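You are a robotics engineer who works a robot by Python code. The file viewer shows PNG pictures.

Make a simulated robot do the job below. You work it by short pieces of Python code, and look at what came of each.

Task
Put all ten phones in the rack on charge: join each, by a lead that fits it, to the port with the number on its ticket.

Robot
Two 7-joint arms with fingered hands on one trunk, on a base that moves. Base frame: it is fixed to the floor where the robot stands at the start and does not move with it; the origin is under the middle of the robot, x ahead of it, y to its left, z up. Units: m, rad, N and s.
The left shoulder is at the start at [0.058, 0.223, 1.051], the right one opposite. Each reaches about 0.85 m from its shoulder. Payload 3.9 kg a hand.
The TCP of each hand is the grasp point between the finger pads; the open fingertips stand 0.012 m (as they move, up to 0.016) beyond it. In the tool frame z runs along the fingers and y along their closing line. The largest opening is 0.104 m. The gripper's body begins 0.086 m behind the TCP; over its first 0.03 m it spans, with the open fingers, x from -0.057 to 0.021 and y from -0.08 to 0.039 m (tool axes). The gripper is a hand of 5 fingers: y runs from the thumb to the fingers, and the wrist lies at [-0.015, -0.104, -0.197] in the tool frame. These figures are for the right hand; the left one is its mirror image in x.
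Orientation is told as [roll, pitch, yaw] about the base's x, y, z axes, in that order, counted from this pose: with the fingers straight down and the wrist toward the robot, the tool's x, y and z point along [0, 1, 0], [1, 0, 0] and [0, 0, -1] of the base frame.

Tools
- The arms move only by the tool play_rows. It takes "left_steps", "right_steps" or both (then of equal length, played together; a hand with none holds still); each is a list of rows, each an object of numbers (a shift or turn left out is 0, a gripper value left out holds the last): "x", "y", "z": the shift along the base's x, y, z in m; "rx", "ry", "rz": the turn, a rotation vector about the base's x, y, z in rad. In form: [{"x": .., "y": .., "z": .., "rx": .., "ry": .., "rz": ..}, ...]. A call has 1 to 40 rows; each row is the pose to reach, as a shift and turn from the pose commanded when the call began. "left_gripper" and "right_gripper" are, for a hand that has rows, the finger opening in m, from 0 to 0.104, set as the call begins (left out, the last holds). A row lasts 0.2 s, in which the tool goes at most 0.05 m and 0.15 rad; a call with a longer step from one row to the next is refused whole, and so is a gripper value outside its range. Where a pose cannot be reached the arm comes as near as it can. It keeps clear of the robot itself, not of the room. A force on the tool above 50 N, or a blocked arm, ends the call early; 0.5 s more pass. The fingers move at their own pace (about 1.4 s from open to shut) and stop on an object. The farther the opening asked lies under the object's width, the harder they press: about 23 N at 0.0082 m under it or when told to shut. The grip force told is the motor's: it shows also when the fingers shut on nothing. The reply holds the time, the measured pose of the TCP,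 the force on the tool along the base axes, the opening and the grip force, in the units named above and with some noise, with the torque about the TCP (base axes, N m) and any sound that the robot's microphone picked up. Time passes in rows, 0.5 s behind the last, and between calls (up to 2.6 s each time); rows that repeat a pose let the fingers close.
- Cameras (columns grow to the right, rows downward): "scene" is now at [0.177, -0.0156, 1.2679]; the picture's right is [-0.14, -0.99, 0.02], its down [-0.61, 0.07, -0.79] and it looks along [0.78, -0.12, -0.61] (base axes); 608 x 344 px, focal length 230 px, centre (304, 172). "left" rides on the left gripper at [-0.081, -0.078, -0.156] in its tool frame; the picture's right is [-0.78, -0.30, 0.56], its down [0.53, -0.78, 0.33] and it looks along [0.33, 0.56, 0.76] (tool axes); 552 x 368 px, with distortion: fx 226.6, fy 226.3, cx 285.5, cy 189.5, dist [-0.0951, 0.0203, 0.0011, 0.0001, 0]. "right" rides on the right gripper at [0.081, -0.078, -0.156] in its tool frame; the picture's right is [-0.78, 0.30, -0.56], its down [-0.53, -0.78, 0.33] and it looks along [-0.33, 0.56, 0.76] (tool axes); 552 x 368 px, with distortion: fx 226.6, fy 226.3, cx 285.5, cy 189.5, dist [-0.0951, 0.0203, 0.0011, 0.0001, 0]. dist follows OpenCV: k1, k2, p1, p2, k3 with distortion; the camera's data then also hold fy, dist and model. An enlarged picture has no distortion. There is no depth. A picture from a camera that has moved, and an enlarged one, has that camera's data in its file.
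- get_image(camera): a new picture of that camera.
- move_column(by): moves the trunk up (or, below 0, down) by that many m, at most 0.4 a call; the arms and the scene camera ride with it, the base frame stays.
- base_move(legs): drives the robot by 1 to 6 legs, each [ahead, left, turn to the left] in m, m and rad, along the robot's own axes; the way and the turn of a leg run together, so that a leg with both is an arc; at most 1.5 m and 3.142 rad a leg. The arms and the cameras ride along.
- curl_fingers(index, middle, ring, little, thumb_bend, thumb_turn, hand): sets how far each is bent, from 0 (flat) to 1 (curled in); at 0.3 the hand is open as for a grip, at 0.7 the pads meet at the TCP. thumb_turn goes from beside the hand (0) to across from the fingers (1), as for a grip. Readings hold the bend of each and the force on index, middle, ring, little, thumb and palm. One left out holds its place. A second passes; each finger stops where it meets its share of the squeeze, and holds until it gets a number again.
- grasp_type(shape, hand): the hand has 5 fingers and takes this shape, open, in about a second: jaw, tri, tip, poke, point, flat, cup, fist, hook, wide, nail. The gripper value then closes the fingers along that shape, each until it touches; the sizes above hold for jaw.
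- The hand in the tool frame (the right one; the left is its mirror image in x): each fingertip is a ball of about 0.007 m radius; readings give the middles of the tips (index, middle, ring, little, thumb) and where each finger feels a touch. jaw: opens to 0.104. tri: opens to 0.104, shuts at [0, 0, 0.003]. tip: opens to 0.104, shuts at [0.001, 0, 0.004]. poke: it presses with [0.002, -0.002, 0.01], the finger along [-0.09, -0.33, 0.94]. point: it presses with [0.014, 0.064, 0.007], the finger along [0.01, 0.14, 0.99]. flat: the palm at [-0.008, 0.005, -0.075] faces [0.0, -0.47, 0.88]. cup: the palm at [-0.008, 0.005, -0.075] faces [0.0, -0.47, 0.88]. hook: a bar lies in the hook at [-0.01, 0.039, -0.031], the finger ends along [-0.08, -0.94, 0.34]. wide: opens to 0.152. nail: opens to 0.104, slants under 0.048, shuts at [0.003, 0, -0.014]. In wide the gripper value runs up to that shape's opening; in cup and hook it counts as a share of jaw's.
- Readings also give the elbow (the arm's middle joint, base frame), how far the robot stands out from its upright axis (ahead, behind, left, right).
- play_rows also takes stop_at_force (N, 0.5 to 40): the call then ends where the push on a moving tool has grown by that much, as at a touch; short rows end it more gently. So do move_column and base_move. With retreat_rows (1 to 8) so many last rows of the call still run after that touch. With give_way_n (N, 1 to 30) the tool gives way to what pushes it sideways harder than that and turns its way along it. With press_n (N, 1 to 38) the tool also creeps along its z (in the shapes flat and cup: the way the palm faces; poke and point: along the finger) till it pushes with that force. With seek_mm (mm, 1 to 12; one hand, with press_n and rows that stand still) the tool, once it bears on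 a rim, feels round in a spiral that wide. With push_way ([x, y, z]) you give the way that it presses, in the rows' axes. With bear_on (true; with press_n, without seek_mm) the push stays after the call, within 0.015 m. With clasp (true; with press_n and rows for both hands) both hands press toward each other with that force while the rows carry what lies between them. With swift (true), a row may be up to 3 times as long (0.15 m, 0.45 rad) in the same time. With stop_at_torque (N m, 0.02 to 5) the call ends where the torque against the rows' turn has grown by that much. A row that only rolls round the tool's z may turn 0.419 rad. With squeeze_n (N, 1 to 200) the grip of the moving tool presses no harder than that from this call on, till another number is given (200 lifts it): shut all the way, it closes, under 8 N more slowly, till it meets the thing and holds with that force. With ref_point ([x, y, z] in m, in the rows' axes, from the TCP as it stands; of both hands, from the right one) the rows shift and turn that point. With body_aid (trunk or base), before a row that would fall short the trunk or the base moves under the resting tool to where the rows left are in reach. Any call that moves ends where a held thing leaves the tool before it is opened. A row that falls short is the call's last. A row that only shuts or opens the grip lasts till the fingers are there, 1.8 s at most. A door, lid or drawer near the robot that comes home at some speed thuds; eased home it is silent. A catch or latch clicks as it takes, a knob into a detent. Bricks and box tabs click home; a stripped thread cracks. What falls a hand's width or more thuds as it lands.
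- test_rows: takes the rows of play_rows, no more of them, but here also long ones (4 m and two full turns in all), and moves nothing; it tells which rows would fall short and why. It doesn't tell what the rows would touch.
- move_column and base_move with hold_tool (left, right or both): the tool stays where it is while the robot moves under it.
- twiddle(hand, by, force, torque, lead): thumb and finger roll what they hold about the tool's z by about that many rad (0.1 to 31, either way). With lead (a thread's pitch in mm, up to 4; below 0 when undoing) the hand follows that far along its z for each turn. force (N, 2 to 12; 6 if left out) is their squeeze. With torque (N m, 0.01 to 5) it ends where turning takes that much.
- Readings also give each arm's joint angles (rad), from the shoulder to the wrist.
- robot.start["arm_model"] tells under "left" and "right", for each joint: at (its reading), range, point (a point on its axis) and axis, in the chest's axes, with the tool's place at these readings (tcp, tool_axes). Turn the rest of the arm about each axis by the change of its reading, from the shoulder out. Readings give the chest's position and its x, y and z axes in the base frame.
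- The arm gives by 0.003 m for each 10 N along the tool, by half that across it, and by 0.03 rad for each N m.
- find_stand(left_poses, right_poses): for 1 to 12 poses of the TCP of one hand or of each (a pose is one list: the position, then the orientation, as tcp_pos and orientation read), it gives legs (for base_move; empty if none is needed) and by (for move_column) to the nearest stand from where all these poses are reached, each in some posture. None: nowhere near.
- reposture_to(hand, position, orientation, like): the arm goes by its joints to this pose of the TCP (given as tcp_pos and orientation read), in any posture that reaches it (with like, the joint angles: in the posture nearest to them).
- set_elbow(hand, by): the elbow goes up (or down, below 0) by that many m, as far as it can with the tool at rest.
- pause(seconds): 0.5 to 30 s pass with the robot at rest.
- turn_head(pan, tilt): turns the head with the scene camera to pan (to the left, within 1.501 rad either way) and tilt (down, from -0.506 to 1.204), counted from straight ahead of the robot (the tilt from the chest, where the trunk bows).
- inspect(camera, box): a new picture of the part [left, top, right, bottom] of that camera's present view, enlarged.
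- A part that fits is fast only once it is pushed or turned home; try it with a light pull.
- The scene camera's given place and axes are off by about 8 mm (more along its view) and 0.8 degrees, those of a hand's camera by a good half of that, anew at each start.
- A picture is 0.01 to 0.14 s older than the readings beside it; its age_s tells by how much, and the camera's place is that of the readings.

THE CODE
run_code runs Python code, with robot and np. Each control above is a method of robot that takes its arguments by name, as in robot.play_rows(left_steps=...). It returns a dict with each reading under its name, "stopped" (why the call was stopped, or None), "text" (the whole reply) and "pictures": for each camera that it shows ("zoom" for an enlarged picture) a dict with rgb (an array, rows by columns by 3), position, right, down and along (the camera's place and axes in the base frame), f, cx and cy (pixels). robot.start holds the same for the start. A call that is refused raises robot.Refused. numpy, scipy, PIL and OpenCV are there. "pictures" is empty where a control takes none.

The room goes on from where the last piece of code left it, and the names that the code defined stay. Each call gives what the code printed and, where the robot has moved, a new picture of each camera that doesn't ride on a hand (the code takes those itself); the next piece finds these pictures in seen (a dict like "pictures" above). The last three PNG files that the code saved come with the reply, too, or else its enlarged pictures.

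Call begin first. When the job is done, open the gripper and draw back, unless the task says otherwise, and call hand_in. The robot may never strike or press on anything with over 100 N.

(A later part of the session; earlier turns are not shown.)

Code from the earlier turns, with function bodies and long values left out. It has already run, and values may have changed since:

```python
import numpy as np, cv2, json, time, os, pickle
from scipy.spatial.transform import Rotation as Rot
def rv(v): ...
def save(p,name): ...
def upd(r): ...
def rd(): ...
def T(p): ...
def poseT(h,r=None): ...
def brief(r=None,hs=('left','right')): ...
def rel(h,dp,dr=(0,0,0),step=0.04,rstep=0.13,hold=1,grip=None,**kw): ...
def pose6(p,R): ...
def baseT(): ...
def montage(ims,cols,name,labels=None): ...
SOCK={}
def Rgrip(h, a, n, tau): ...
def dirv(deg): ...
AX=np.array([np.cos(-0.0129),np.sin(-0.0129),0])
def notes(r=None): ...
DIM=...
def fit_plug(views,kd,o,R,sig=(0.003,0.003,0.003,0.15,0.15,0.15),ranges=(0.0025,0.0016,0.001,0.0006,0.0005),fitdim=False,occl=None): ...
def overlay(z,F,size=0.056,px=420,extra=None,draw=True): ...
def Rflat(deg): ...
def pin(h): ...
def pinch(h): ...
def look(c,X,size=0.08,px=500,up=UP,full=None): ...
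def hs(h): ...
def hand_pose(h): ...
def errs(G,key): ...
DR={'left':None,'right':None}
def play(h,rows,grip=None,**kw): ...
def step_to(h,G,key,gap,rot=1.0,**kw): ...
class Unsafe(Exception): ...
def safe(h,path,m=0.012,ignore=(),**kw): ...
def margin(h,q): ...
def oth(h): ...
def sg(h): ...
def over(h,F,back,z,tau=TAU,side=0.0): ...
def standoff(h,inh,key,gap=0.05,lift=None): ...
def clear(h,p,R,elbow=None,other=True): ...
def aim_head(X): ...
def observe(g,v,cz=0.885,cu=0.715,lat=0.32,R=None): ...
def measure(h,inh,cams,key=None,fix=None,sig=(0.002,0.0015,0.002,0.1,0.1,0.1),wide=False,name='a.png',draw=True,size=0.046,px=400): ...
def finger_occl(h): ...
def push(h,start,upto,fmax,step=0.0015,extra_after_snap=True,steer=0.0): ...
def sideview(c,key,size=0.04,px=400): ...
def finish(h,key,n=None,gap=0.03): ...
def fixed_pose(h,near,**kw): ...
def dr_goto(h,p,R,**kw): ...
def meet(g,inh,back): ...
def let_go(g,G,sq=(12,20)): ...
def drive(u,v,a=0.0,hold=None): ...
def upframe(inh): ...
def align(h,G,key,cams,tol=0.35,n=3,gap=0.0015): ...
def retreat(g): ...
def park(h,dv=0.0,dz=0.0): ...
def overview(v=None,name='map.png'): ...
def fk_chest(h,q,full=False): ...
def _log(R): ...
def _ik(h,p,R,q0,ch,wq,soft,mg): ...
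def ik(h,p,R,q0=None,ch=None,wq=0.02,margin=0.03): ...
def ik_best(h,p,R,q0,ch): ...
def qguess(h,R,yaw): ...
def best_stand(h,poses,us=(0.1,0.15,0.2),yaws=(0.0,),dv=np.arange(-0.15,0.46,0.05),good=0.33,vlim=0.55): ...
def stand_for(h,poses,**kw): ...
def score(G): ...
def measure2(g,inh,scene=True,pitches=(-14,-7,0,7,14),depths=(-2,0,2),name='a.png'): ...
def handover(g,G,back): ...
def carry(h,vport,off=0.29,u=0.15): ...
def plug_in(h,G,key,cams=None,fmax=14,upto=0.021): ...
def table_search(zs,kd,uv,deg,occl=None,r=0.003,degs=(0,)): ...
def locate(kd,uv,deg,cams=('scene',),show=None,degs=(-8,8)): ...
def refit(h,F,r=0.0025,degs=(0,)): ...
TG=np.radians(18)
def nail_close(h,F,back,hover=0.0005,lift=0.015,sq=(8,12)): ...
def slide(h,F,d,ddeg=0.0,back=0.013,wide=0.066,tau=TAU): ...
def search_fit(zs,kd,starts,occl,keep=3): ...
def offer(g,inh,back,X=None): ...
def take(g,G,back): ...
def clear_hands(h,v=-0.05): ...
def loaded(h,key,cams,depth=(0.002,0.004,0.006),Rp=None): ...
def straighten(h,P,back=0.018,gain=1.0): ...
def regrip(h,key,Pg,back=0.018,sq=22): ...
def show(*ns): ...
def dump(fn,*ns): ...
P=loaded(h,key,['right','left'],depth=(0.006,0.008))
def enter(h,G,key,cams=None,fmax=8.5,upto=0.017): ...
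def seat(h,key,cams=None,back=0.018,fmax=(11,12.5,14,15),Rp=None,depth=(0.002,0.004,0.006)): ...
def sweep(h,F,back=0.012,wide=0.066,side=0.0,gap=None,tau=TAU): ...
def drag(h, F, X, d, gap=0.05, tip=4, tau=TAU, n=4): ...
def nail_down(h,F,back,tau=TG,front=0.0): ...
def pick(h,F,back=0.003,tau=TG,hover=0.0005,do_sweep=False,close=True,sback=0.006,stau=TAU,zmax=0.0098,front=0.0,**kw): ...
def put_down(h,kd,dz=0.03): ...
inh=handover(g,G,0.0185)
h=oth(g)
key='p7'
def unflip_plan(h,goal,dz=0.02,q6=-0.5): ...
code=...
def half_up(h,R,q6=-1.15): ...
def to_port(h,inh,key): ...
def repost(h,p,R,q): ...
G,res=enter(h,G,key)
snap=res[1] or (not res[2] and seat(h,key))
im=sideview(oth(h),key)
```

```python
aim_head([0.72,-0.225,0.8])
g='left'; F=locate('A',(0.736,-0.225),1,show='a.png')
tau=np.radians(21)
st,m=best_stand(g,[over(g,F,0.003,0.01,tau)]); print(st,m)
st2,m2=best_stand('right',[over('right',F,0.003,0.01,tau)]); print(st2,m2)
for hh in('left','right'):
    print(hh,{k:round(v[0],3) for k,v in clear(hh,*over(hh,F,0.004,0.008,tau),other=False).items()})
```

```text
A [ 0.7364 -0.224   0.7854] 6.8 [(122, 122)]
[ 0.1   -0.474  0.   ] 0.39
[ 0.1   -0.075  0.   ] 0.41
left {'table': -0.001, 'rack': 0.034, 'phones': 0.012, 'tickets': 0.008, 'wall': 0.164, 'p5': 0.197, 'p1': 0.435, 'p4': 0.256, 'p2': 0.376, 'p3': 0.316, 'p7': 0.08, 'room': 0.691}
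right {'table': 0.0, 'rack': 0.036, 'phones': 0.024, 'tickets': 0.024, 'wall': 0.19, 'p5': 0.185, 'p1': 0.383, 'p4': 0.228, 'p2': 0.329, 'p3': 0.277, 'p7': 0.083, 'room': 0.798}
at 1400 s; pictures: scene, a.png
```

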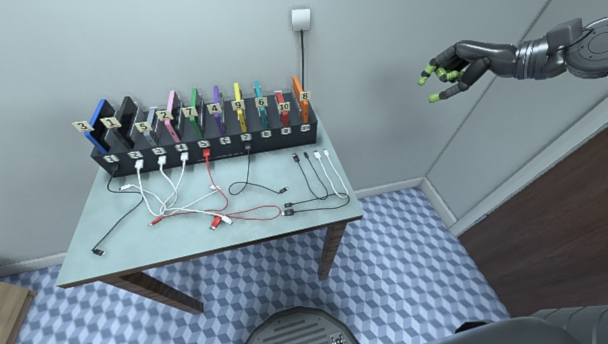

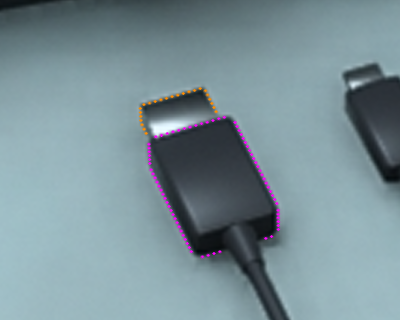

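```python
g='right'; stand_for(g,[over(g,F,0.003,0.01,tau)])
F,inh=pick(g,F,back=0.004,tau=tau)
```

```text
stand [ 0.1   -0.075  0.   ] margin 0.41
base [ 0.1005 -0.0784  0.0035] 
refit 5.7 [(53, 79)] moved [ 1.3 -0.1  0.1]
no line-up [(63, 112)] [ 0.0001  0.0014 -0.0005]
nails down, tips z 9.0 10.1 [[-0.0016, 0.0291, -0.0102], None, None, None, None]
closed 0.0118 [3.8, 3.8] [[0.0, 0.0078, -0.0077], [-0.0006, -0.0094, -0.0076]]
lifted 0.0107 [5.6, 5.5] [[-0.0009, 0.0072, -0.0085], [-0.0005, -0.0092, -0.0081]] 
Traceback (most recent call last):
  File "code137", line 2, in <module>
    F,inh=pick(g,F,back=0.004,tau=tau)
          ~~~~^^^^^^^^^^^^^^^^^^^^^^^^
Unsafe: poor hold
at 1420 s; pictures: scene, p.png
```

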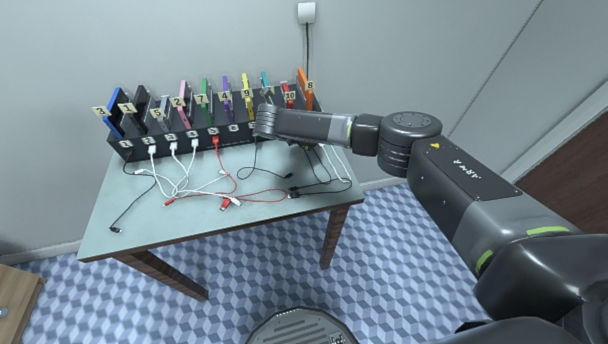

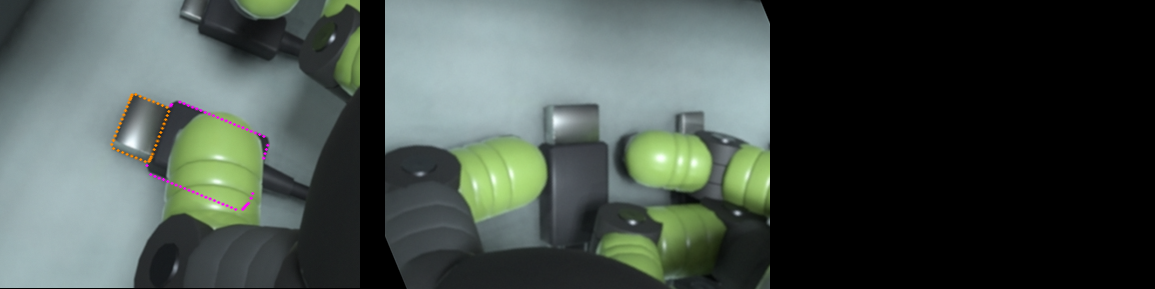

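```python
d=np.array([-0.025,0.018,0]); rel(g,d,step=0.01); c=pinch(g); put_down(g,'A',0.02)
F=dict(F,o=F['o']+d)
F,inh=pick(g,F,back=0.004)
```

```text
refit 3.7 [(56, 77)] moved [ 3.2  1.6 -0.2]
line up [-0.3  0.8  0. ] [(71, 107)] 4.1
nails down, tips z 6.2 6.0 [None, None, None, None, [-0.0026, -0.0208, -0.0082]]
closed 0.0123 [2.4, 2.4] [[0.0024, 0.0067, -0.0127], [0.0023, -0.0087, -0.0136]]
lifted 0.0112 [4.8, 5.0] [[0.0022, 0.0078, -0.0115], [0.0032, -0.0092, -0.0136]] 
Traceback (most recent call last):
  File "code138", line 3, in <module>
    F,inh=pick(g,F,back=0.004)
          ~~~~^^^^^^^^^^^^^^^^
Unsafe: poor hold
at 1440 s; pictures: scene, p.png
```

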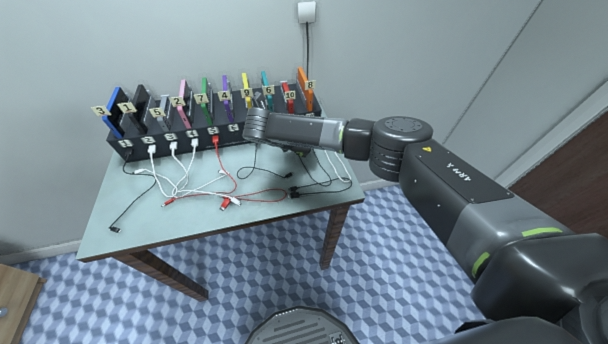

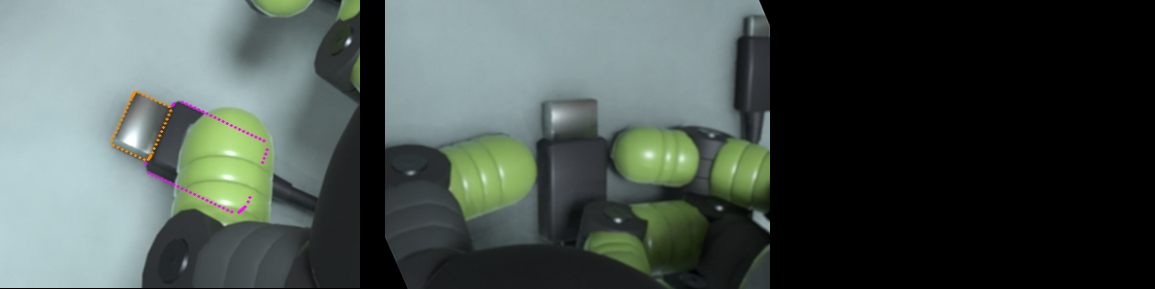

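```python
for s in(16,22):
    play(g,[{}]*6,grip=0.0,squeeze_n=s); hs(g); print(rd()[g+'_touch'][0::4],rd()[g+'_fingertips'][0::4])
montage([look(g,pinch(g),0.06,px=400,up=dirv(F['deg']))[0]],1,'p.png');
```

```text
right pinch [ 0.7115 -0.2038  0.8033] tips z 21.4 22.8 F [-0.1 -0.  -0.1] meanF [ 0.13 -0.23  0.15] gap 0.0101 grip 7.5 ff [6.8, 0.0, 0.1, 0.0, 6.8, 0.1] 
[[0.0025, 0.0067, -0.0117], [0.0022, -0.0088, -0.0126]] [[0.004, 0.0113, -0.0133], [0.0027, -0.0153, -0.0152]]
right pinch [ 0.7115 -0.2038  0.8033] tips z 21.3 22.8 F [-0.6 -0.2  0.1] meanF [ 0.02 -0.07  0.  ] gap 0.0102 grip 10.2 ff [9.7, 0.1, 0.0, 0.0, 9.8, 0.0] 
[[0.0002, 0.0065, -0.01], [0.0024, -0.0083, -0.011]] [[0.0027, 0.0115, -0.0136], [0.0027, -0.0153, -0.0152]]
at 1442 s; pictures: scene, p.png
```

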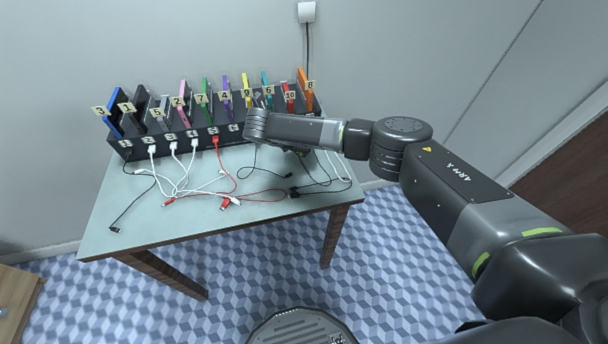

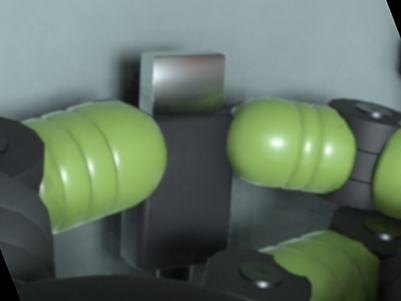

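```python
code='''
def inh_guess(h,F,back):
    p0,R0h=hand_pose(h); a=dirv(F['deg']); c=p0+R0h@pin(h); o=c+a*back; o[2]=c[2]-(DIM[F['kd']][2]/2+0.003)
    return dict(o=(o-p0)@R0h,R=R0h.T@Rflat(F['deg']),kd=F['kd'])
def nail_close(h,F,back,hover=0.0005,lift=0.015,sq=(8,12,16,20),want=7):
    rel(h,[0,0,hover+0.0003],hold=1); play(h,[{}]*7,grip=0.0,squeeze_n=5); print('closed',rd()[h+'_finger_gap'],rd()[h+'_finger forces'][0::4],rd().get(h+'_touch',[0]*5)[0::4] if rd().get(h+'_touch') else None)
    inh=inh_guess(h,F,back); r=rel(h,[0,0,lift],step=0.005,hold=2)
    for s in sq:
        if r['stopped'] or rd()[h+'_finger forces'][0]>want: break
        r=play(h,[{}]*6,squeeze_n=s)
    print('lifted',s,rd()[h+'_finger_gap'],rd()[h+'_finger forces'][0::4],rd()[h+'_touch'][0::4] if rd().get(h+'_touch') else None,notes())
    if r['stopped'] or rd()[h+'_finger_gap']<0.0005 or rd()[h+'_finger forces'][0]<want-1.5: raise Unsafe('poor hold')
    return inh
'''
open('/workdir/runs/start0/lib53.py','w').write(code); exec(code)
inh=inh_guess(g,F,0.004)
p0,R0_=poseT(g); safe(g,[(np.array([0.66,p0[1],0.86]),R0_)],m=0.004,step=0.02,hold=0)
p0,R0_=poseT(g); safe(g,[(p0+[-0.02,-0.01,0.04],Rgrip(g,dirv(20),[0,-1,1],TG))],m=0.004,hold=0)
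drive(0.15,-0.21,hold=g); brief(hs=[g])
G=offer(g,inh,0.019,X=[0.625,-0.21,0.935])
```

```text
base [ 0.1491 -0.2088 -0.0035] 
right p [ 0.6394 -0.2146  0.9011] rpy [ 0.312  0.751 -1.226] F [-0.1 -1.5 -0.1] gap 0.0099 grip 10.1 q [1.271, 0.442, -1.194, 1.765, 1.138, -1.609, 2.621]
  fix right [-0.6 -0.1 -0.5  1.5  0.6 -0.5] n 5 worst 0.08
  fix left [ 0.8  1.1  1.1  0.8 -0.2  0.3] n 5 worst 0.04
plug shift [1.5 0.7 0.7] [ 0.4 -0.   1.4] [(38, 58), (64, 71), (96, 99)] giver pinch [-5.5 -0.5  6.3]
at 1463 s; pictures: scene, a.png
```

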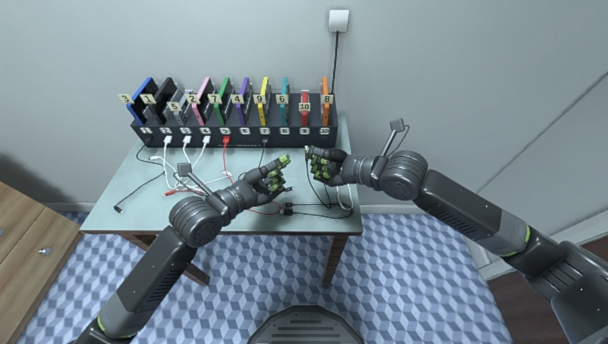

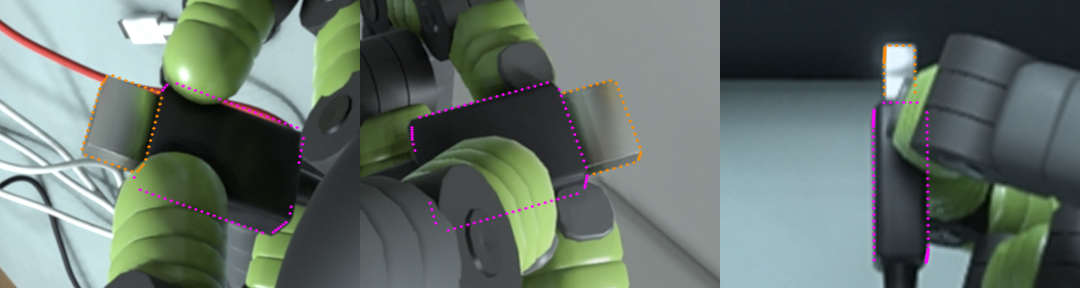

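```python
code='''
def carry(h,vport,off=0.29,u=0.15,R=None):
    b=baseT(); vt=float(np.clip(vport-sg(h)*off,-0.53,0.53)); db=vt-b[1]; dh=vport-poseT(h)[0][1]; ride=np.sign(db)*min(abs(db),abs(dh)) if db*dh>0 else 0.0
    if (db-ride)*sg(h)>0.03:   # the hand would end up across the body: move it out first
        p,R0_=poseT(h); safe(h,[(p+[0,dh-ride,0],R0_)],step=0.02)
    if abs(ride)>0.03: drive(u,b[1]+ride)
    while abs(baseT()[1]-vt)>0.03:
        if R is not None: half_up(h,R)
        d=vt-baseT()[1]; drive(u,vt if abs(d)<0.13 else baseT()[1]+np.sign(d)*0.09,hold=h)
        if notes(): break
def to_port(h,inh,key):
    p,R=standoff(h,inh,key,0.035); carry(h,SOCK[key][1],R=R); print(rd()[h+'_joint angles']); safe(h,[(p+[-0.02,0,0.05],R),(p,R)],step=0.02,rstep=0.1,hold=2,m=0.004)
    observe(oth(h),SOCK[key][1],lat=0.33); return measure(h,inh,[h,oth(h)],key,wide=True,name='a.png')
'''
open('/workdir/runs/start0/lib54.py','w').write(code); exec(code)
inh=handover(g,G,0.0198); h=oth(g); key='p9'
G=to_port(h,inh,key)
```

```text
touch between the hands [-2.1  2.1 -0.7] short by 0.0009
in place [-1.   1.3 -1.1] [12.3, 11.4] [[-0.0024, 0.0245, 0.0115], None, None, None, None] 
receiver closed 0.0093 [5.1, 4.3] [-1.3  0.9 -0.4] contact-centre [[-1.2, -3.5, 2.3], [0.0, 5.7, 0.2]]
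held 0.0095 [9.2, 0.1, 0.0, 0.1, 9.2, 0.0] contact-centre [[0.3, -4.7, -0.6], [-0.4, 5.5, -0.2]] 
half up 0.2 [0.243, 0.218, -0.538, 2.257, 0.19, -1.225, 2.628]
base [ 0.1503 -0.2968 -0.0025] 
half up 0.1 [0.236, 0.438, -0.379, 2.353, 0.374, -1.318, 2.606]
base [ 0.1504 -0.3863 -0.0005] 
base [ 0.1538 -0.4995 -0.0035] 
[-0.129, 0.864, 0.229, 2.178, 1.094, -0.972, 2.224]
  fix left [ 1.5 -0.2  0.2  0.3  0.6 -0.6] n 5 worst 0.07
  fix right [ 0.6  0.7 -0.7 -0.3 -0.6 -0.6] n 5 worst 0.07
plug shift [0.  0.8 1.2] [  5.  -15.7  -1. ] [(72, 88), (50, 76)] pinch in plug [-19.1  -1.    5.1]
  tip-socket mm (in,left,up) [-33.5    0.46   3.84] rot deg (roll,pitch,yaw) [  5.  -15.8  -1.1]
at 1510 s; pictures: scene, a.png
```

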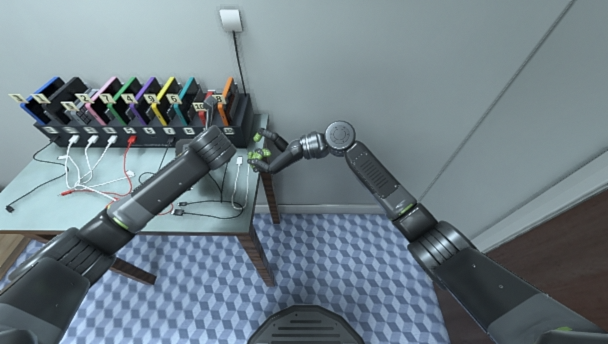

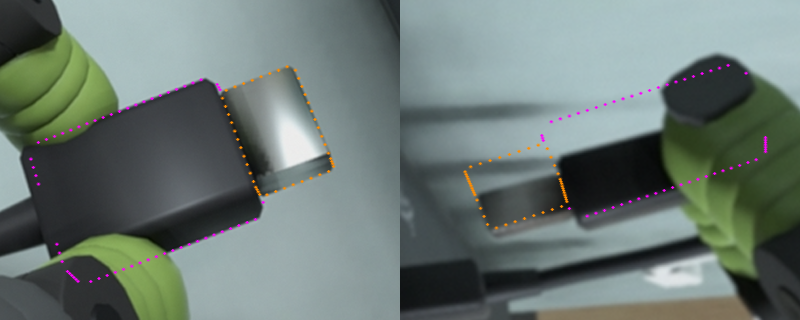

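```python
code='''
def remeasure(h,inh,cams,key,pitches=(-20,-10,0,10,20),depths=(-3,0,3),back=0.018,name='a.png'):
    G=measure(h,inh,cams,key,name=None); p,R=G['hand']; o=p+R@inh['o']; Rp=R@inh['R']; c=o-Rp[:,0]*back; st=[]
    for a in pitches:
        for d in depths:
            R1=Rp@rv([0,np.radians(a),0]); st.append((c+R1[:,0]*back+Rp[:,2]*d*0.001,R1))
    H=search_fit(G['zs'],inh['kd'],st,finger_occl(h)); H['inh']=dict(o=(H['o']-p)@R,R=R.T@H['R'],kd=inh['kd']); H['zs']=G['zs']; H['hand']=(p,R)
    print('search',H['inl'],'pinch in plug',((p+R@pin(h)-H['o'])@H['R']*1000).round(1)); H['err']=errs(H,key); H['ims']=[overlay(z,H,0.046,px=400) for z in H['zs']]
    if name: montage(H['ims'],len(H['zs']),name)
    return H
'''
open('/workdir/runs/start0/lib55.py','w').write(code); exec(code)
hs(h); print(rd()[h+'_touch'],rd()[h+'_fingertips'][0::4])
G=remeasure(h,inh,[h,oth(h)],key)
```

```text
left pinch [ 0.7156 -0.2069  0.8324] tips z 50.4 51.8 F [-0.3 -0.3 -0.2] meanF [-0.11 -0.09 -0.03] gap 0.0092 grip 8.5 ff [8.9, 0.0, 0.0, 0.0, 8.9, 0.0] 
[[-0.0008, 0.007, 0.0037], None, None, None, [-0.0014, -0.0092, 0.0036]] [[-0.0014, 0.0107, 0.0051], [-0.0007, -0.0152, 0.0028]]
  fix left [ 1.5 -0.2  0.2  0.3  0.6 -0.6] n 5 worst 0.07
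  fix right [ 0.6  0.7 -0.7 -0.3 -0.6 -0.6] n 5 worst 0.06
plug shift [-0.5  0.4  2.1] [ 7.7 -9.   1.6] [(77, 89), (48, 78)] pinch in plug [-19.3   0.1   1.9]
  tip-socket mm (in,left,up) [-33.76   0.47   3.66] rot deg (roll,pitch,yaw) [ 7.8 -9.1  1.4]
search [(88, 93), (64, 79)] pinch in plug [-18.9   1.2  -2.1]
  tip-socket mm (in,left,up) [-34.79  -1.19   7.49] rot deg (roll,pitch,yaw) [11.8 -9.6  2. ]
at 1510 s; pictures: a.png
```

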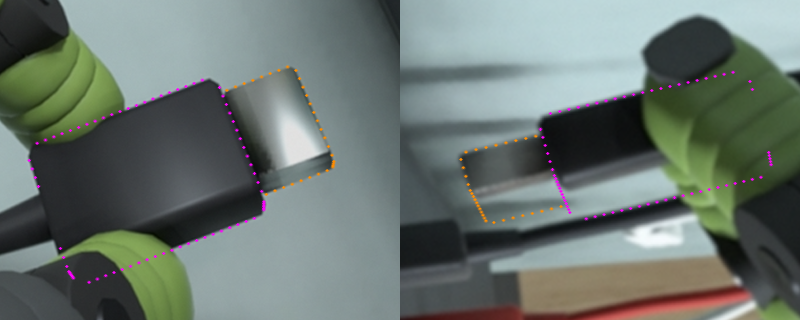

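```python
for s in(26,32,40):
    play(h,[{}]*5,grip=0.0,squeeze_n=s); hs(h); print(rd()[h+'_touch'][0::4],rd()[h+'_fingertips'][0::4])
    if rd()[h+'_finger forces'][0]>17: break
code='''
def remeasure(h,inh,cams,key,pitches=(-18,-9,0,9),depths=(-2,0,2),rolls=(-10,0,10),back=0.018,name='a.png'):
    G=measure(h,inh,cams,key,name=None); p,R=G['hand']; o=p+R@inh['o']; Rp=R@inh['R']; c=o-Rp[:,0]*back; st=[]
    for a in pitches:
        for d in depths:
            for r in rolls: R1=Rp@rv([0,np.radians(a),0])@rv([np.radians(r),0,0]); st.append((c+R1[:,0]*back+Rp[:,2]*d*0.001,R1))
    H=search_fit(G['zs'],inh['kd'],st,finger_occl(h),keep=5); H['inh']=dict(o=(H['o']-p)@R,R=R.T@H['R'],kd=inh['kd']); H['zs']=G['zs']; H['hand']=(p,R)
    print('search',H['inl'],'pinch in plug',((p+R@pin(h)-H['o'])@H['R']*1000).round(1)); H['err']=errs(H,key); H['ims']=[overlay(z,H,0.046,px=400) for z in H['zs']]
    if name: montage(H['ims'],len(H['zs']),name)
    return H
'''
open('/workdir/runs/start0/lib56.py','w').write(code); exec(code)
G=remeasure(h,inh,[h,oth(h)],key)
```

```text
left pinch [ 0.7164 -0.2073  0.8332] tips z 52.2 52.6 F [ 0.8 -0.4 -0.4] meanF [ 0.08  0.07 -0.08] gap 0.0091 grip 10.4 ff [9.5, 0.1, 0.0, 0.0, 9.5, 0.0] 
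[[-0.0012, 0.0056, 0.0039], [0.0006, -0.0103, 0.0025]] [[-0.0015, 0.0105, 0.0039], [-0.0007, -0.0152, 0.0028]]
left pinch [ 0.7164 -0.2073  0.8332] tips z 52.2 52.6 F [0.2 0.1 0.3] meanF [-0.11 -0.07 -0.14] gap 0.0091 grip 10.2 ff [9.5, 0.0, 0.0, 0.1, 9.5, 0.1] 
[[-0.0008, 0.0056, 0.004], [-0.0004, -0.0096, 0.0027]] [[-0.0015, 0.0105, 0.0039], [-0.0007, -0.0152, 0.0028]]
left pinch [ 0.7164 -0.2073  0.8332] tips z 52.2 52.6 F [-0.7 -0.1 -0.2] meanF [-0.06  0.09 -0.25] gap 0.0092 grip 10.2 ff [9.6, 0.1, 0.0, 0.0, 9.6, 0.0] 
[[-0.0009, 0.0064, 0.0043], [-0.0004, -0.0104, 0.0035]] [[-0.0015, 0.0105, 0.0039], [-0.0007, -0.0152, 0.0028]]
  fix left [ 0.3 -0.9  0.   0.3 -0.6 -1.4] n 5 worst 0.07
  fix right [ 0.6  0.6 -0.6 -0.1 -0.5 -0.5] n 5 worst 0.06
plug shift [-0.1  0.1  1.6] [ -0.3 -14.6  -1.9] [(74, 88), (41, 76)] pinch in plug [-19.2  -0.8   4.3]
  tip-socket mm (in,left,up) [-33.73  -1.41   4.58] rot deg (roll,pitch,yaw) [ -0.3 -14.6  -2. ]
search [(66, 88), (89, 91)] pinch in plug [-19.1   0.3   1.1]
  tip-socket mm (in,left,up) [-34.37  -2.35   6.49] rot deg (roll,pitch,yaw) [-13.2 -11.6  -2.7]
at 1514 s; pictures: scene, a.png
```

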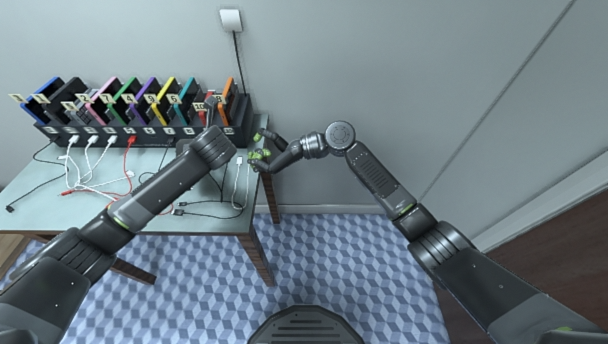

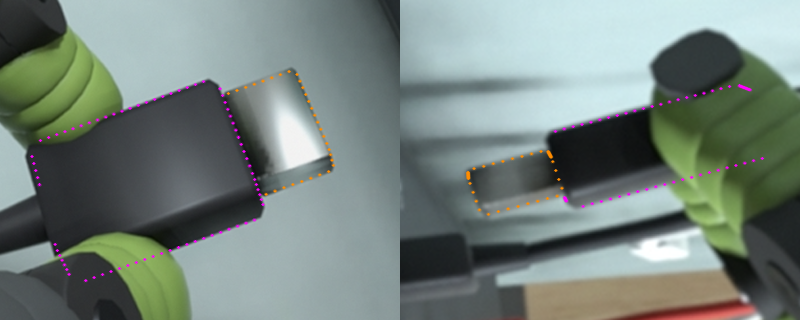

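```python
code='''
def refit_held(h,G,key,dr=(0,0,0),do=(0,0,0),name=None):
    R1=rv(np.radians(dr))@G['R']; H=fit_plug(G['zs'],G['kd'],G['o']+np.array(do),R1,sig=(0.002,0.0015,0.002,0.04,0.1,0.08),ranges=(0.0009,0.0006,0.0005),occl=finger_occl(h)); p,R=G['hand']
    H['inh']=dict(o=(H['o']-p)@R,R=R.T@H['R'],kd=G['kd']); H['zs']=G['zs']; H['hand']=(p,R); print('refit',H['inl'],round(H['st']),'pinch in plug',((p+R@pin(h)-H['o'])@H['R']*1000).round(1)); H['err']=errs(H,key)
    H['ims']=[overlay(z,H,0.046,px=400) for z in H['zs']]
    if name: montage(H['ims'],len(H['zs']),name)
    return H
'''
open('/workdir/runs/start0/lib57.py','w').write(code); exec(code)
print(round(G['st'])); G=refit_held(h,G,key,(9,0,0))
step_to(h,G,key,0.012,rot=1.0); print(notes(),rd()[h+'_joint angles'])
G=measure(h,G['inh'],[h,oth(h)],key)
```

```text
3260
refit [(69, 94), (84, 90)] 2962 pinch in plug [-19.1   0.6   0.8]
  tip-socket mm (in,left,up) [-34.45  -2.3    6.59] rot deg (roll,pitch,yaw) [ -5.  -11.5  -1.3]
 [0.913, 0.49, -0.881, 1.536, 0.056, -1.923, 2.189]
  fix left [-0.  -1.1  0.1 -0.2  0.3 -0. ] n 2 worst 0.02
  fix right [ 0.7  0.4 -0.8 -0.2 -0.6 -0.5] n 5 worst 0.06
plug shift [0.1 0.3 0.1] [-4.5  0.8  0.7] [(74, 94), (59, 79)] pinch in plug [-19.2   0.5   0.4]
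  tip-socket mm (in,left,up) [-12.29  -0.05  -0.32] rot deg (roll,pitch,yaw) [-4.6  0.9  0.5]
at 1515 s; pictures: scene, a.png
```

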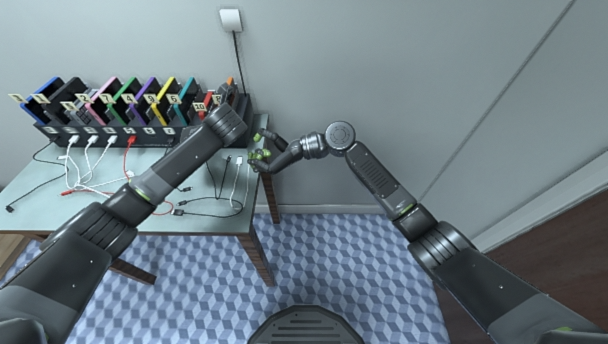

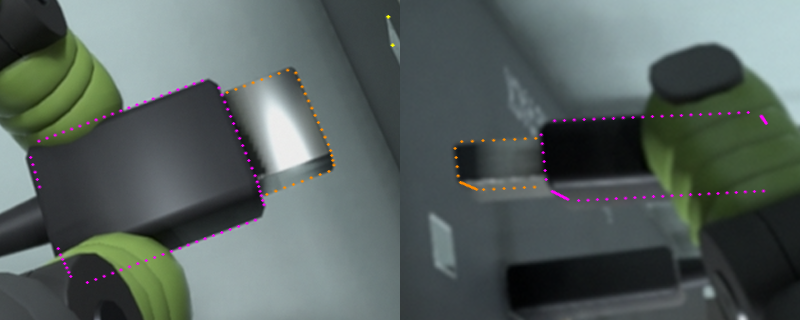

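```python
p0,R0_=poseT(h); el=T(rd()[h+'_elbow'])
print({k:(round(v[0],3),v[1]) for k,v in clear(h,p0,R0_,el).items()})
print({k:(round(v[0],3),v[1]) for k,v in clear(h,p0+AX*0.024,R0_,el).items()})
G2=refit_held(h,G,key,(4.5,0,0),(0,0,0.0003),name='a.png'); print(G['st'])
save(look('scene',p0+[0,0,0.12],0.3,600)[0],'b.png')
```

```text
{'table': (0.041, 0), 'rack': (0.032, 0), 'phones': (0.038, 2), 'tickets': (0.036, 13), 'wall': (0.182, 13), 'p5': (0.183, 5), 'p1': (0.42, 5), 'p4': (0.242, 5), 'p2': (0.36, 5), 'p3': (0.301, 5), 'p7': (0.072, 5), 'other': (0.029, 12), 'room': (0.704, 12)}
{'table': (0.041, 0), 'rack': (0.008, 0), 'phones': (0.015, 5), 'tickets': (0.025, 13), 'wall': (0.158, 13), 'p5': (0.182, 5), 'p1': (0.419, 5), 'p4': (0.241, 5), 'p2': (0.36, 5), 'p3': (0.3, 5), 'p7': (0.069, 5), 'other': (0.023, 12), 'room': (0.704, 12)}
refit [(68, 92), (61, 78)] 2116 pinch in plug [-19.2   0.8   0.3]
  tip-socket mm (in,left,up) [-12.29  -0.42   0.56] rot deg (roll,pitch,yaw) [-0.2 -0.7  0.1]
2171.774
at 1515 s; pictures: a.png, b.png
```

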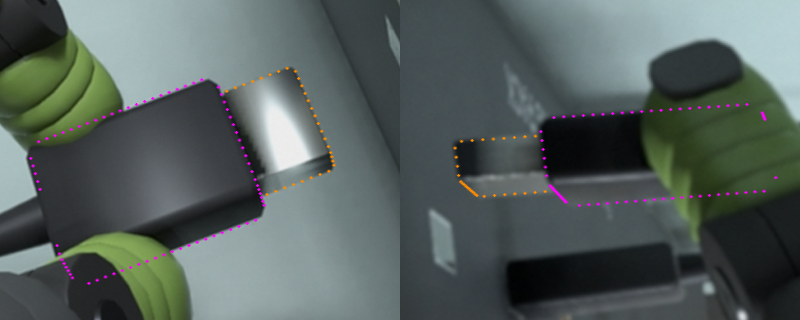

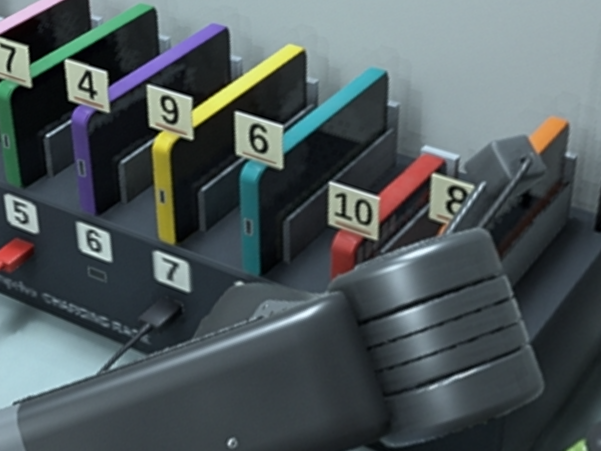

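```python
G,res=enter(h,G2,key,fmax=5.5,upto=0.009); print(res); hs(h)
P=loaded(h,key,[h,oth(h)]); montage(P['ims'],2,'b.png');
```

```text
fix left [0. 0. 0. 0. 0. 0.] n 0 worst None
   FEW LANDMARKS   fix left [0. 0. 0. 0. 0. 0.] [] 

  fix right [ 0.5  0.8 -0.7 -0.2 -0.7 -0.6] n 5 worst 0.07
plug shift [-0. -0.  0.] [ 0.6  0.8 -0.1] [(67, 93), (68, 71)] pinch in plug [-19.2   0.8  -0. ]
  tip-socket mm (in,left,up) [-2.77  0.5  -0.87] rot deg (roll,pitch,yaw) [ 0.9  0.6 -0. ]
  fix left [0. 0. 0. 0. 0. 0.] n 0 worst None
   FEW LANDMARKS   fix left [0. 0. 0. 0. 0. 0.] [] 

  fix right [ 0.7  0.6 -0.6 -0.4 -0.3 -0.1] n 4 worst 0.02
plug shift [ 0.   0.4 -0.6] [-0.2  0.  -0.2] [(61, 93), (68, 74)] pinch in plug [-19.2   0.4   0.6]
  tip-socket mm (in,left,up) [-0.98 -0.45  0.01] rot deg (roll,pitch,yaw) [ 0.6  0.7 -0.1]
  fix left [0. 0. 0. 0. 0. 0.] n 0 worst None
   FEW LANDMARKS   fix left [0. 0. 0. 0. 0. 0.] [] 

  fix right [ 0.8  0.8 -0.8  0.5 -0.1  0.2] n 5 worst 0.12
plug shift [-0.1 -0.7  1.3] [0.2 0.3 0.1] [(68, 93), (72, 73)] pinch in plug [-19.1   1.1  -0.8]
  tip-socket mm (in,left,up) [-2.02  0.2   0.74] rot deg (roll,pitch,yaw) [ 0.8  1.  -0.1]
NOT SETTLED
Traceback (most recent call last):
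  File "code146", line 1, in <module>
    G,res=enter(h,G2,key,fmax=5.5,upto=0.009); print(res); hs(h)
          ~~~~~^^^^^^^^^^^^^^^^^^^^^^^^^^^^^^
Unsafe: not aligned
at 1519 s; pictures: scene, a.png
```

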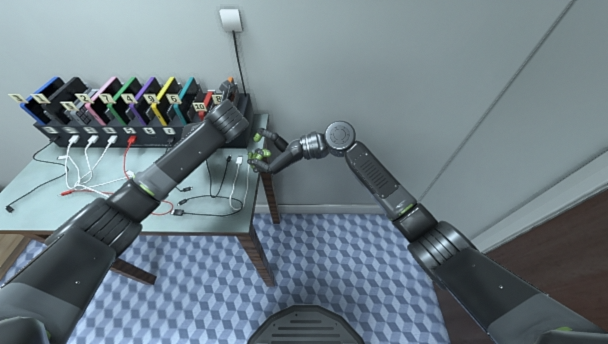

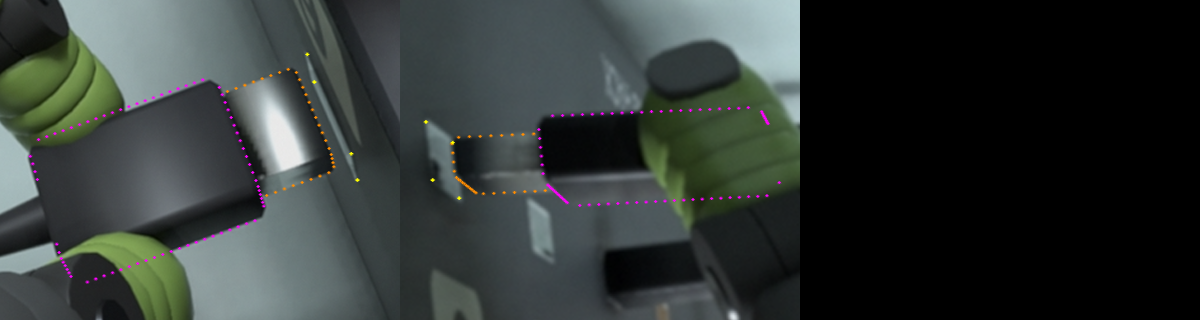

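```python
for i in range(2): G=measure(h,G2['inh'],[h,oth(h)],key,fix=[oth(h)],name=None,size=0.03,px=560)
montage(G['ims'],2,'a.png');
```

```text
fix right [ 0.7  0.6 -0.6 -0.4 -0.2 -0.1] n 4 worst 0.02
plug shift [-0.   0.2 -0.5] [-7.3  1.1 -0.4] [(67, 91), (48, 73)] pinch in plug [-19.2   0.4   0.5]
  tip-socket mm (in,left,up) [-1.43  0.48 -1.14] rot deg (roll,pitch,yaw) [-7.   1.  -0.3]
  fix right [ 0.7  0.6 -0.6 -0.4 -0.3 -0.1] n 4 worst 0.02
plug shift [ 0.   0.3 -0.9] [-10.7   0.5  -1.1] [(63, 88), (67, 81)] pinch in plug [-19.2  -0.2   1.1]
  tip-socket mm (in,left,up) [-1.36  0.56 -1.43] rot deg (roll,pitch,yaw) [-10.5   0.3  -1. ]
at 1519 s; pictures: a.png
```

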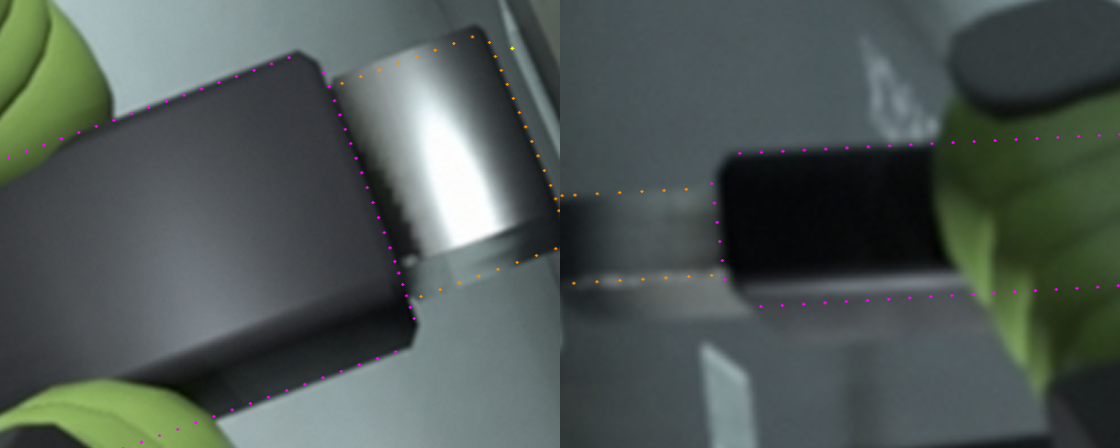

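```python
SG=(0.0007,0.0007,0.0007,0.005,0.01,0.01)
for i in range(2): G=measure(h,G2['inh'],[h,oth(h)],key,fix=[oth(h)],name=None,sig=SG)
montage(G['ims']+[sideview(oth(h),key,0.025)],3,'a.png');
```

```text
fix right [ 0.7  0.6 -0.6 -0.4 -0.3 -0.1] n 4 worst 0.02
plug shift [-0.1 -0.2  0.4] [-0.1  0.9 -0.4] [(66, 92), (41, 75)] pinch in plug [-19.1   0.8  -0.4]
  tip-socket mm (in,left,up) [-1.49  0.13 -0.25] rot deg (roll,pitch,yaw) [ 0.1  0.7 -0.2]
  fix right [ 0.7  0.6 -0.6 -0.4 -0.3 -0.1] n 4 worst 0.02
plug shift [-0.1 -0.2  0.3] [-0.1  0.9 -0.4] [(66, 92), (42, 77)] pinch in plug [-19.1   0.8  -0.4]
  tip-socket mm (in,left,up) [-1.49  0.14 -0.27] rot deg (roll,pitch,yaw) [ 0.2  0.8 -0.2]
at 1519 s; pictures: a.png
```

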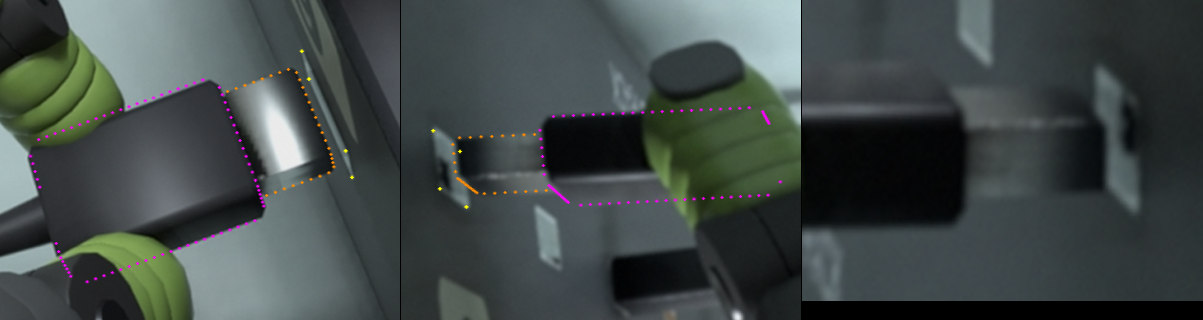

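```python
res=push(h,-0.0015,0.008,5.5); hs(h)
P=loaded(h,key,[oth(h),h]); montage(P['ims']+[sideview(oth(h),key)],3,'b.png');
```

```text
push  0.0:[-0.6, 0.2, -0.3]  1.5:[-2.1, 0.5, 0.0]  3.0:[-2.4, 0.2, -0.2]  4.5:[-3.4, 0.4, 0.0]  6.0:[-5.3, -0.4, -0.2]  7.5:[-6.9, 0.4, 0.3]
left pinch [ 0.7563 -0.2061  0.8329] tips z 52.0 51.3 F [-6.5  0.1 -0.6] meanF [-6.85  0.41  0.26] gap 0.0079 grip 22.9 ff [22.4, 0.0, 0.0, 0.1, 22.6, 0.1] 
  fix right [ 0.7  0.9 -0.7 -0.4 -0.9 -0.4] n 4 worst 0.04
  fix left [0. 0. 0. 0. 0. 0.] n 0 worst None
   FEW LANDMARKS   fix left [0. 0. 0. 0. 0. 0.] [] 

  tip-socket mm (in,left,up) [ 3.41  0.96 -0.51] rot deg (roll,pitch,yaw) [ 1.3  1.5 -1. ]
  fit [(45, 49), (50, 64)]
at 1526 s; pictures: scene, b.png
```

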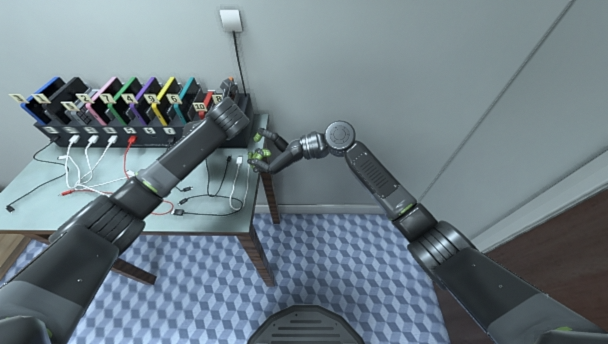

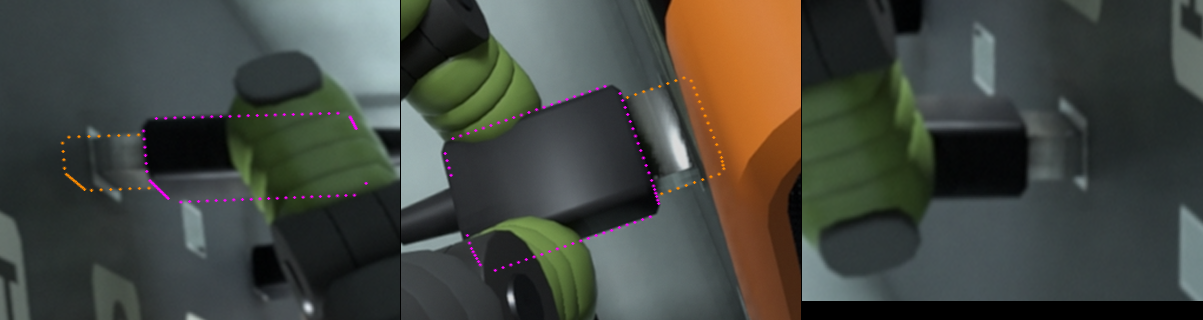

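```python
p0,R0_=poseT(h); print({k:(round(v[0],3),v[1]) for k,v in clear(h,p0+AX*0.01,R0_,T(rd()[h+'_elbow'])).items() if v[0]<0.04})
snap=seat(h,key,cams=[oth(h),h],back=0.019); print(snap)
```

```text
{'rack': (0.005, 0), 'phones': (0.011, 5), 'tickets': (0.024, 13), 'other': (0.022, 12)}
  fix right [ 0.7  0.9 -0.7 -0.4 -0.9 -0.3] n 4 worst 0.04
  fix left [0. 0. 0. 0. 0. 0.] n 0 worst None
   FEW LANDMARKS   fix left [0. 0. 0. 0. 0. 0.] [] 

  tip-socket mm (in,left,up) [ 3.41  0.97 -0.52] rot deg (roll,pitch,yaw) [ 1.1  1.5 -1. ]
  fit [(45, 49), (51, 64)]
push  1.0:[-8.1, 0.6, 0.6]  2.0:[-10.0, 0.6, 0.4]  3.0:[-10.3, 0.5, 0.2]  4.0:[-12.1, 0.4, 0.0]
  fix right [ 0.4 -1.  -0.8 -0.3  0.3 -0.9] n 4 worst 0.1
  fix left [0. 0. 0. 0. 0. 0.] n 0 worst None
   FEW LANDMARKS   fix left [0. 0. 0. 0. 0. 0.] [] 

  tip-socket mm (in,left,up) [ 5.44 -0.63 -0.27] rot deg (roll,pitch,yaw) [-5.4 -2.  -6.1]
  fit [(37, 42), (31, 44)]
straighten by [-0.  -2.9  0.9] [-9.6  0.2 -0.4] heard: snap
True
at 1532 s; pictures: scene, b.png
```

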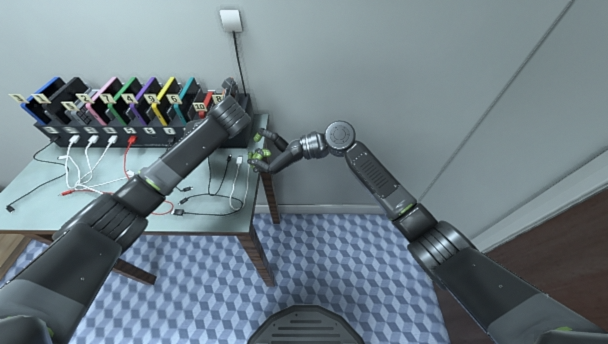

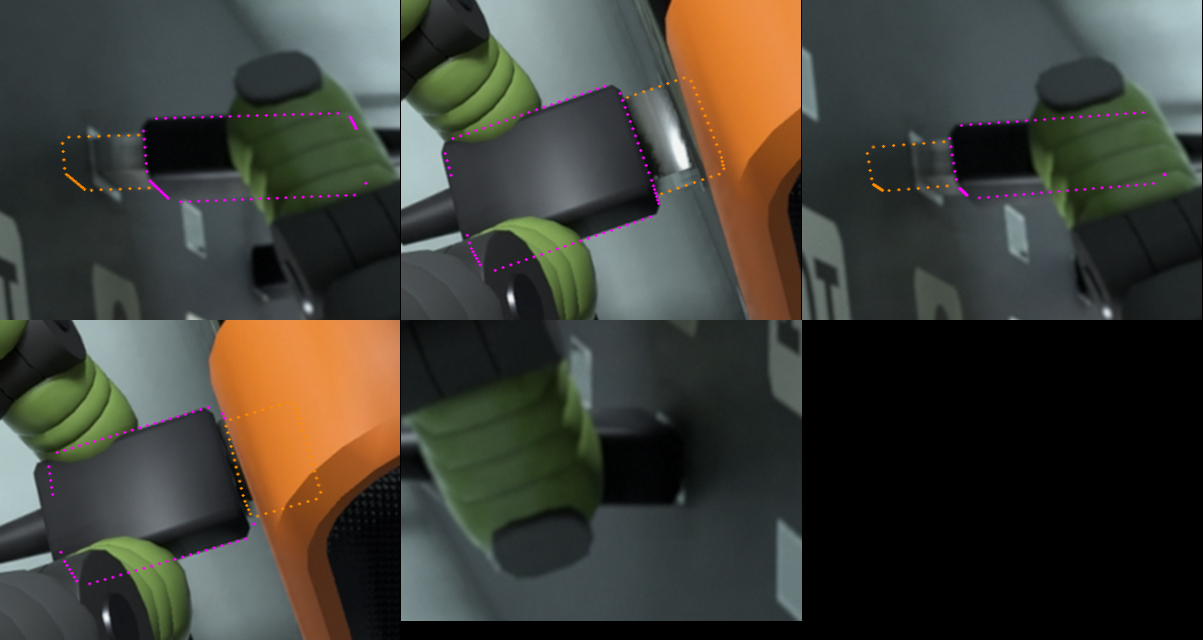

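```python
finish(h,key); im=sideview(oth(h),key); clear_hands(h,v=-0.1); overview(); save(im,'a.png'); brief()
```

```text
pushed 9.5 pull [ 4.2  1.6 -0.7] 
base [ 0.1437 -0.0939  0.0035] 
left p [0.6053 0.2996 1.0576] rpy [-0.498 -0.303 -0.093] F [-0.  -0.8 -0.1] gap 0.031 grip 0.0 q [1.55, 1.639, -1.33, 1.817, 2.096, -0.749, -0.002]
right p [ 0.6041 -0.4838  1.0608] rpy [ 0.505 -0.299  0.107] F [-0.2  0.2  0.4] gap 0.0287 grip 0.1 q [0.731, 1.709, -0.595, 1.848, 2.227, -0.651, -0.063]
at 1561 s; pictures: scene, map.png, a.png
```

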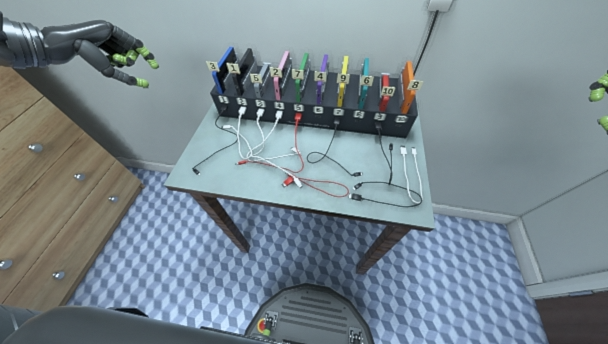

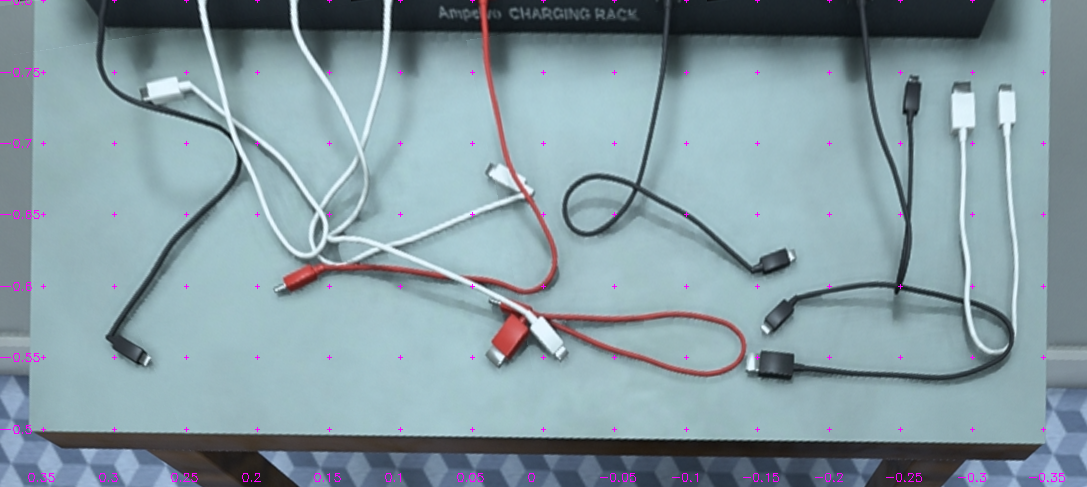

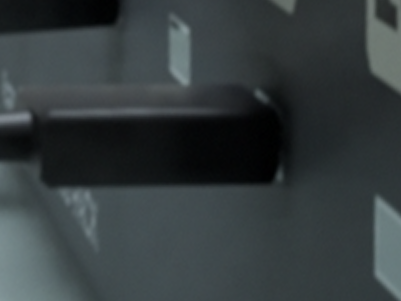

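```python
aim_head([0.55,-0.155,0.8])
g='right'; F=locate('A',(0.545,-0.153),87,show='a.png')
stand_for(g,[over(g,F,0.003,0.01,TG)])
F,inh=pick(g,F,back=0.0035,do_sweep=True,sback=0.004)
```

```text
A [ 0.546  -0.1509  0.7855] 83.9 [(115, 124)]
stand [ 0.144 -0.094  0.004] margin 0.35
refit 84.0 [(41, 58)] moved [ 0.5  3.5 -0. ]
sweep at tips z 7.4 8.8
refit 84.7 [(53, 69)] moved [-0.3 -3.9 -0.2]
line up [0.2 1.6 0. ] [(74, 107)] 82.7
nails down, tips z 6.0 7.1 None
closed 0.011 [4.8, 4.8] [[0.001, 0.007, -0.0111], [0.001, -0.0087, -0.0129]]
lifted 12 0.011 [7.5, 7.5] [[0.0006, 0.0071, -0.01], [0.0, -0.0091, -0.0122]]
at 1591 s; pictures: scene, a.png, p.png
```

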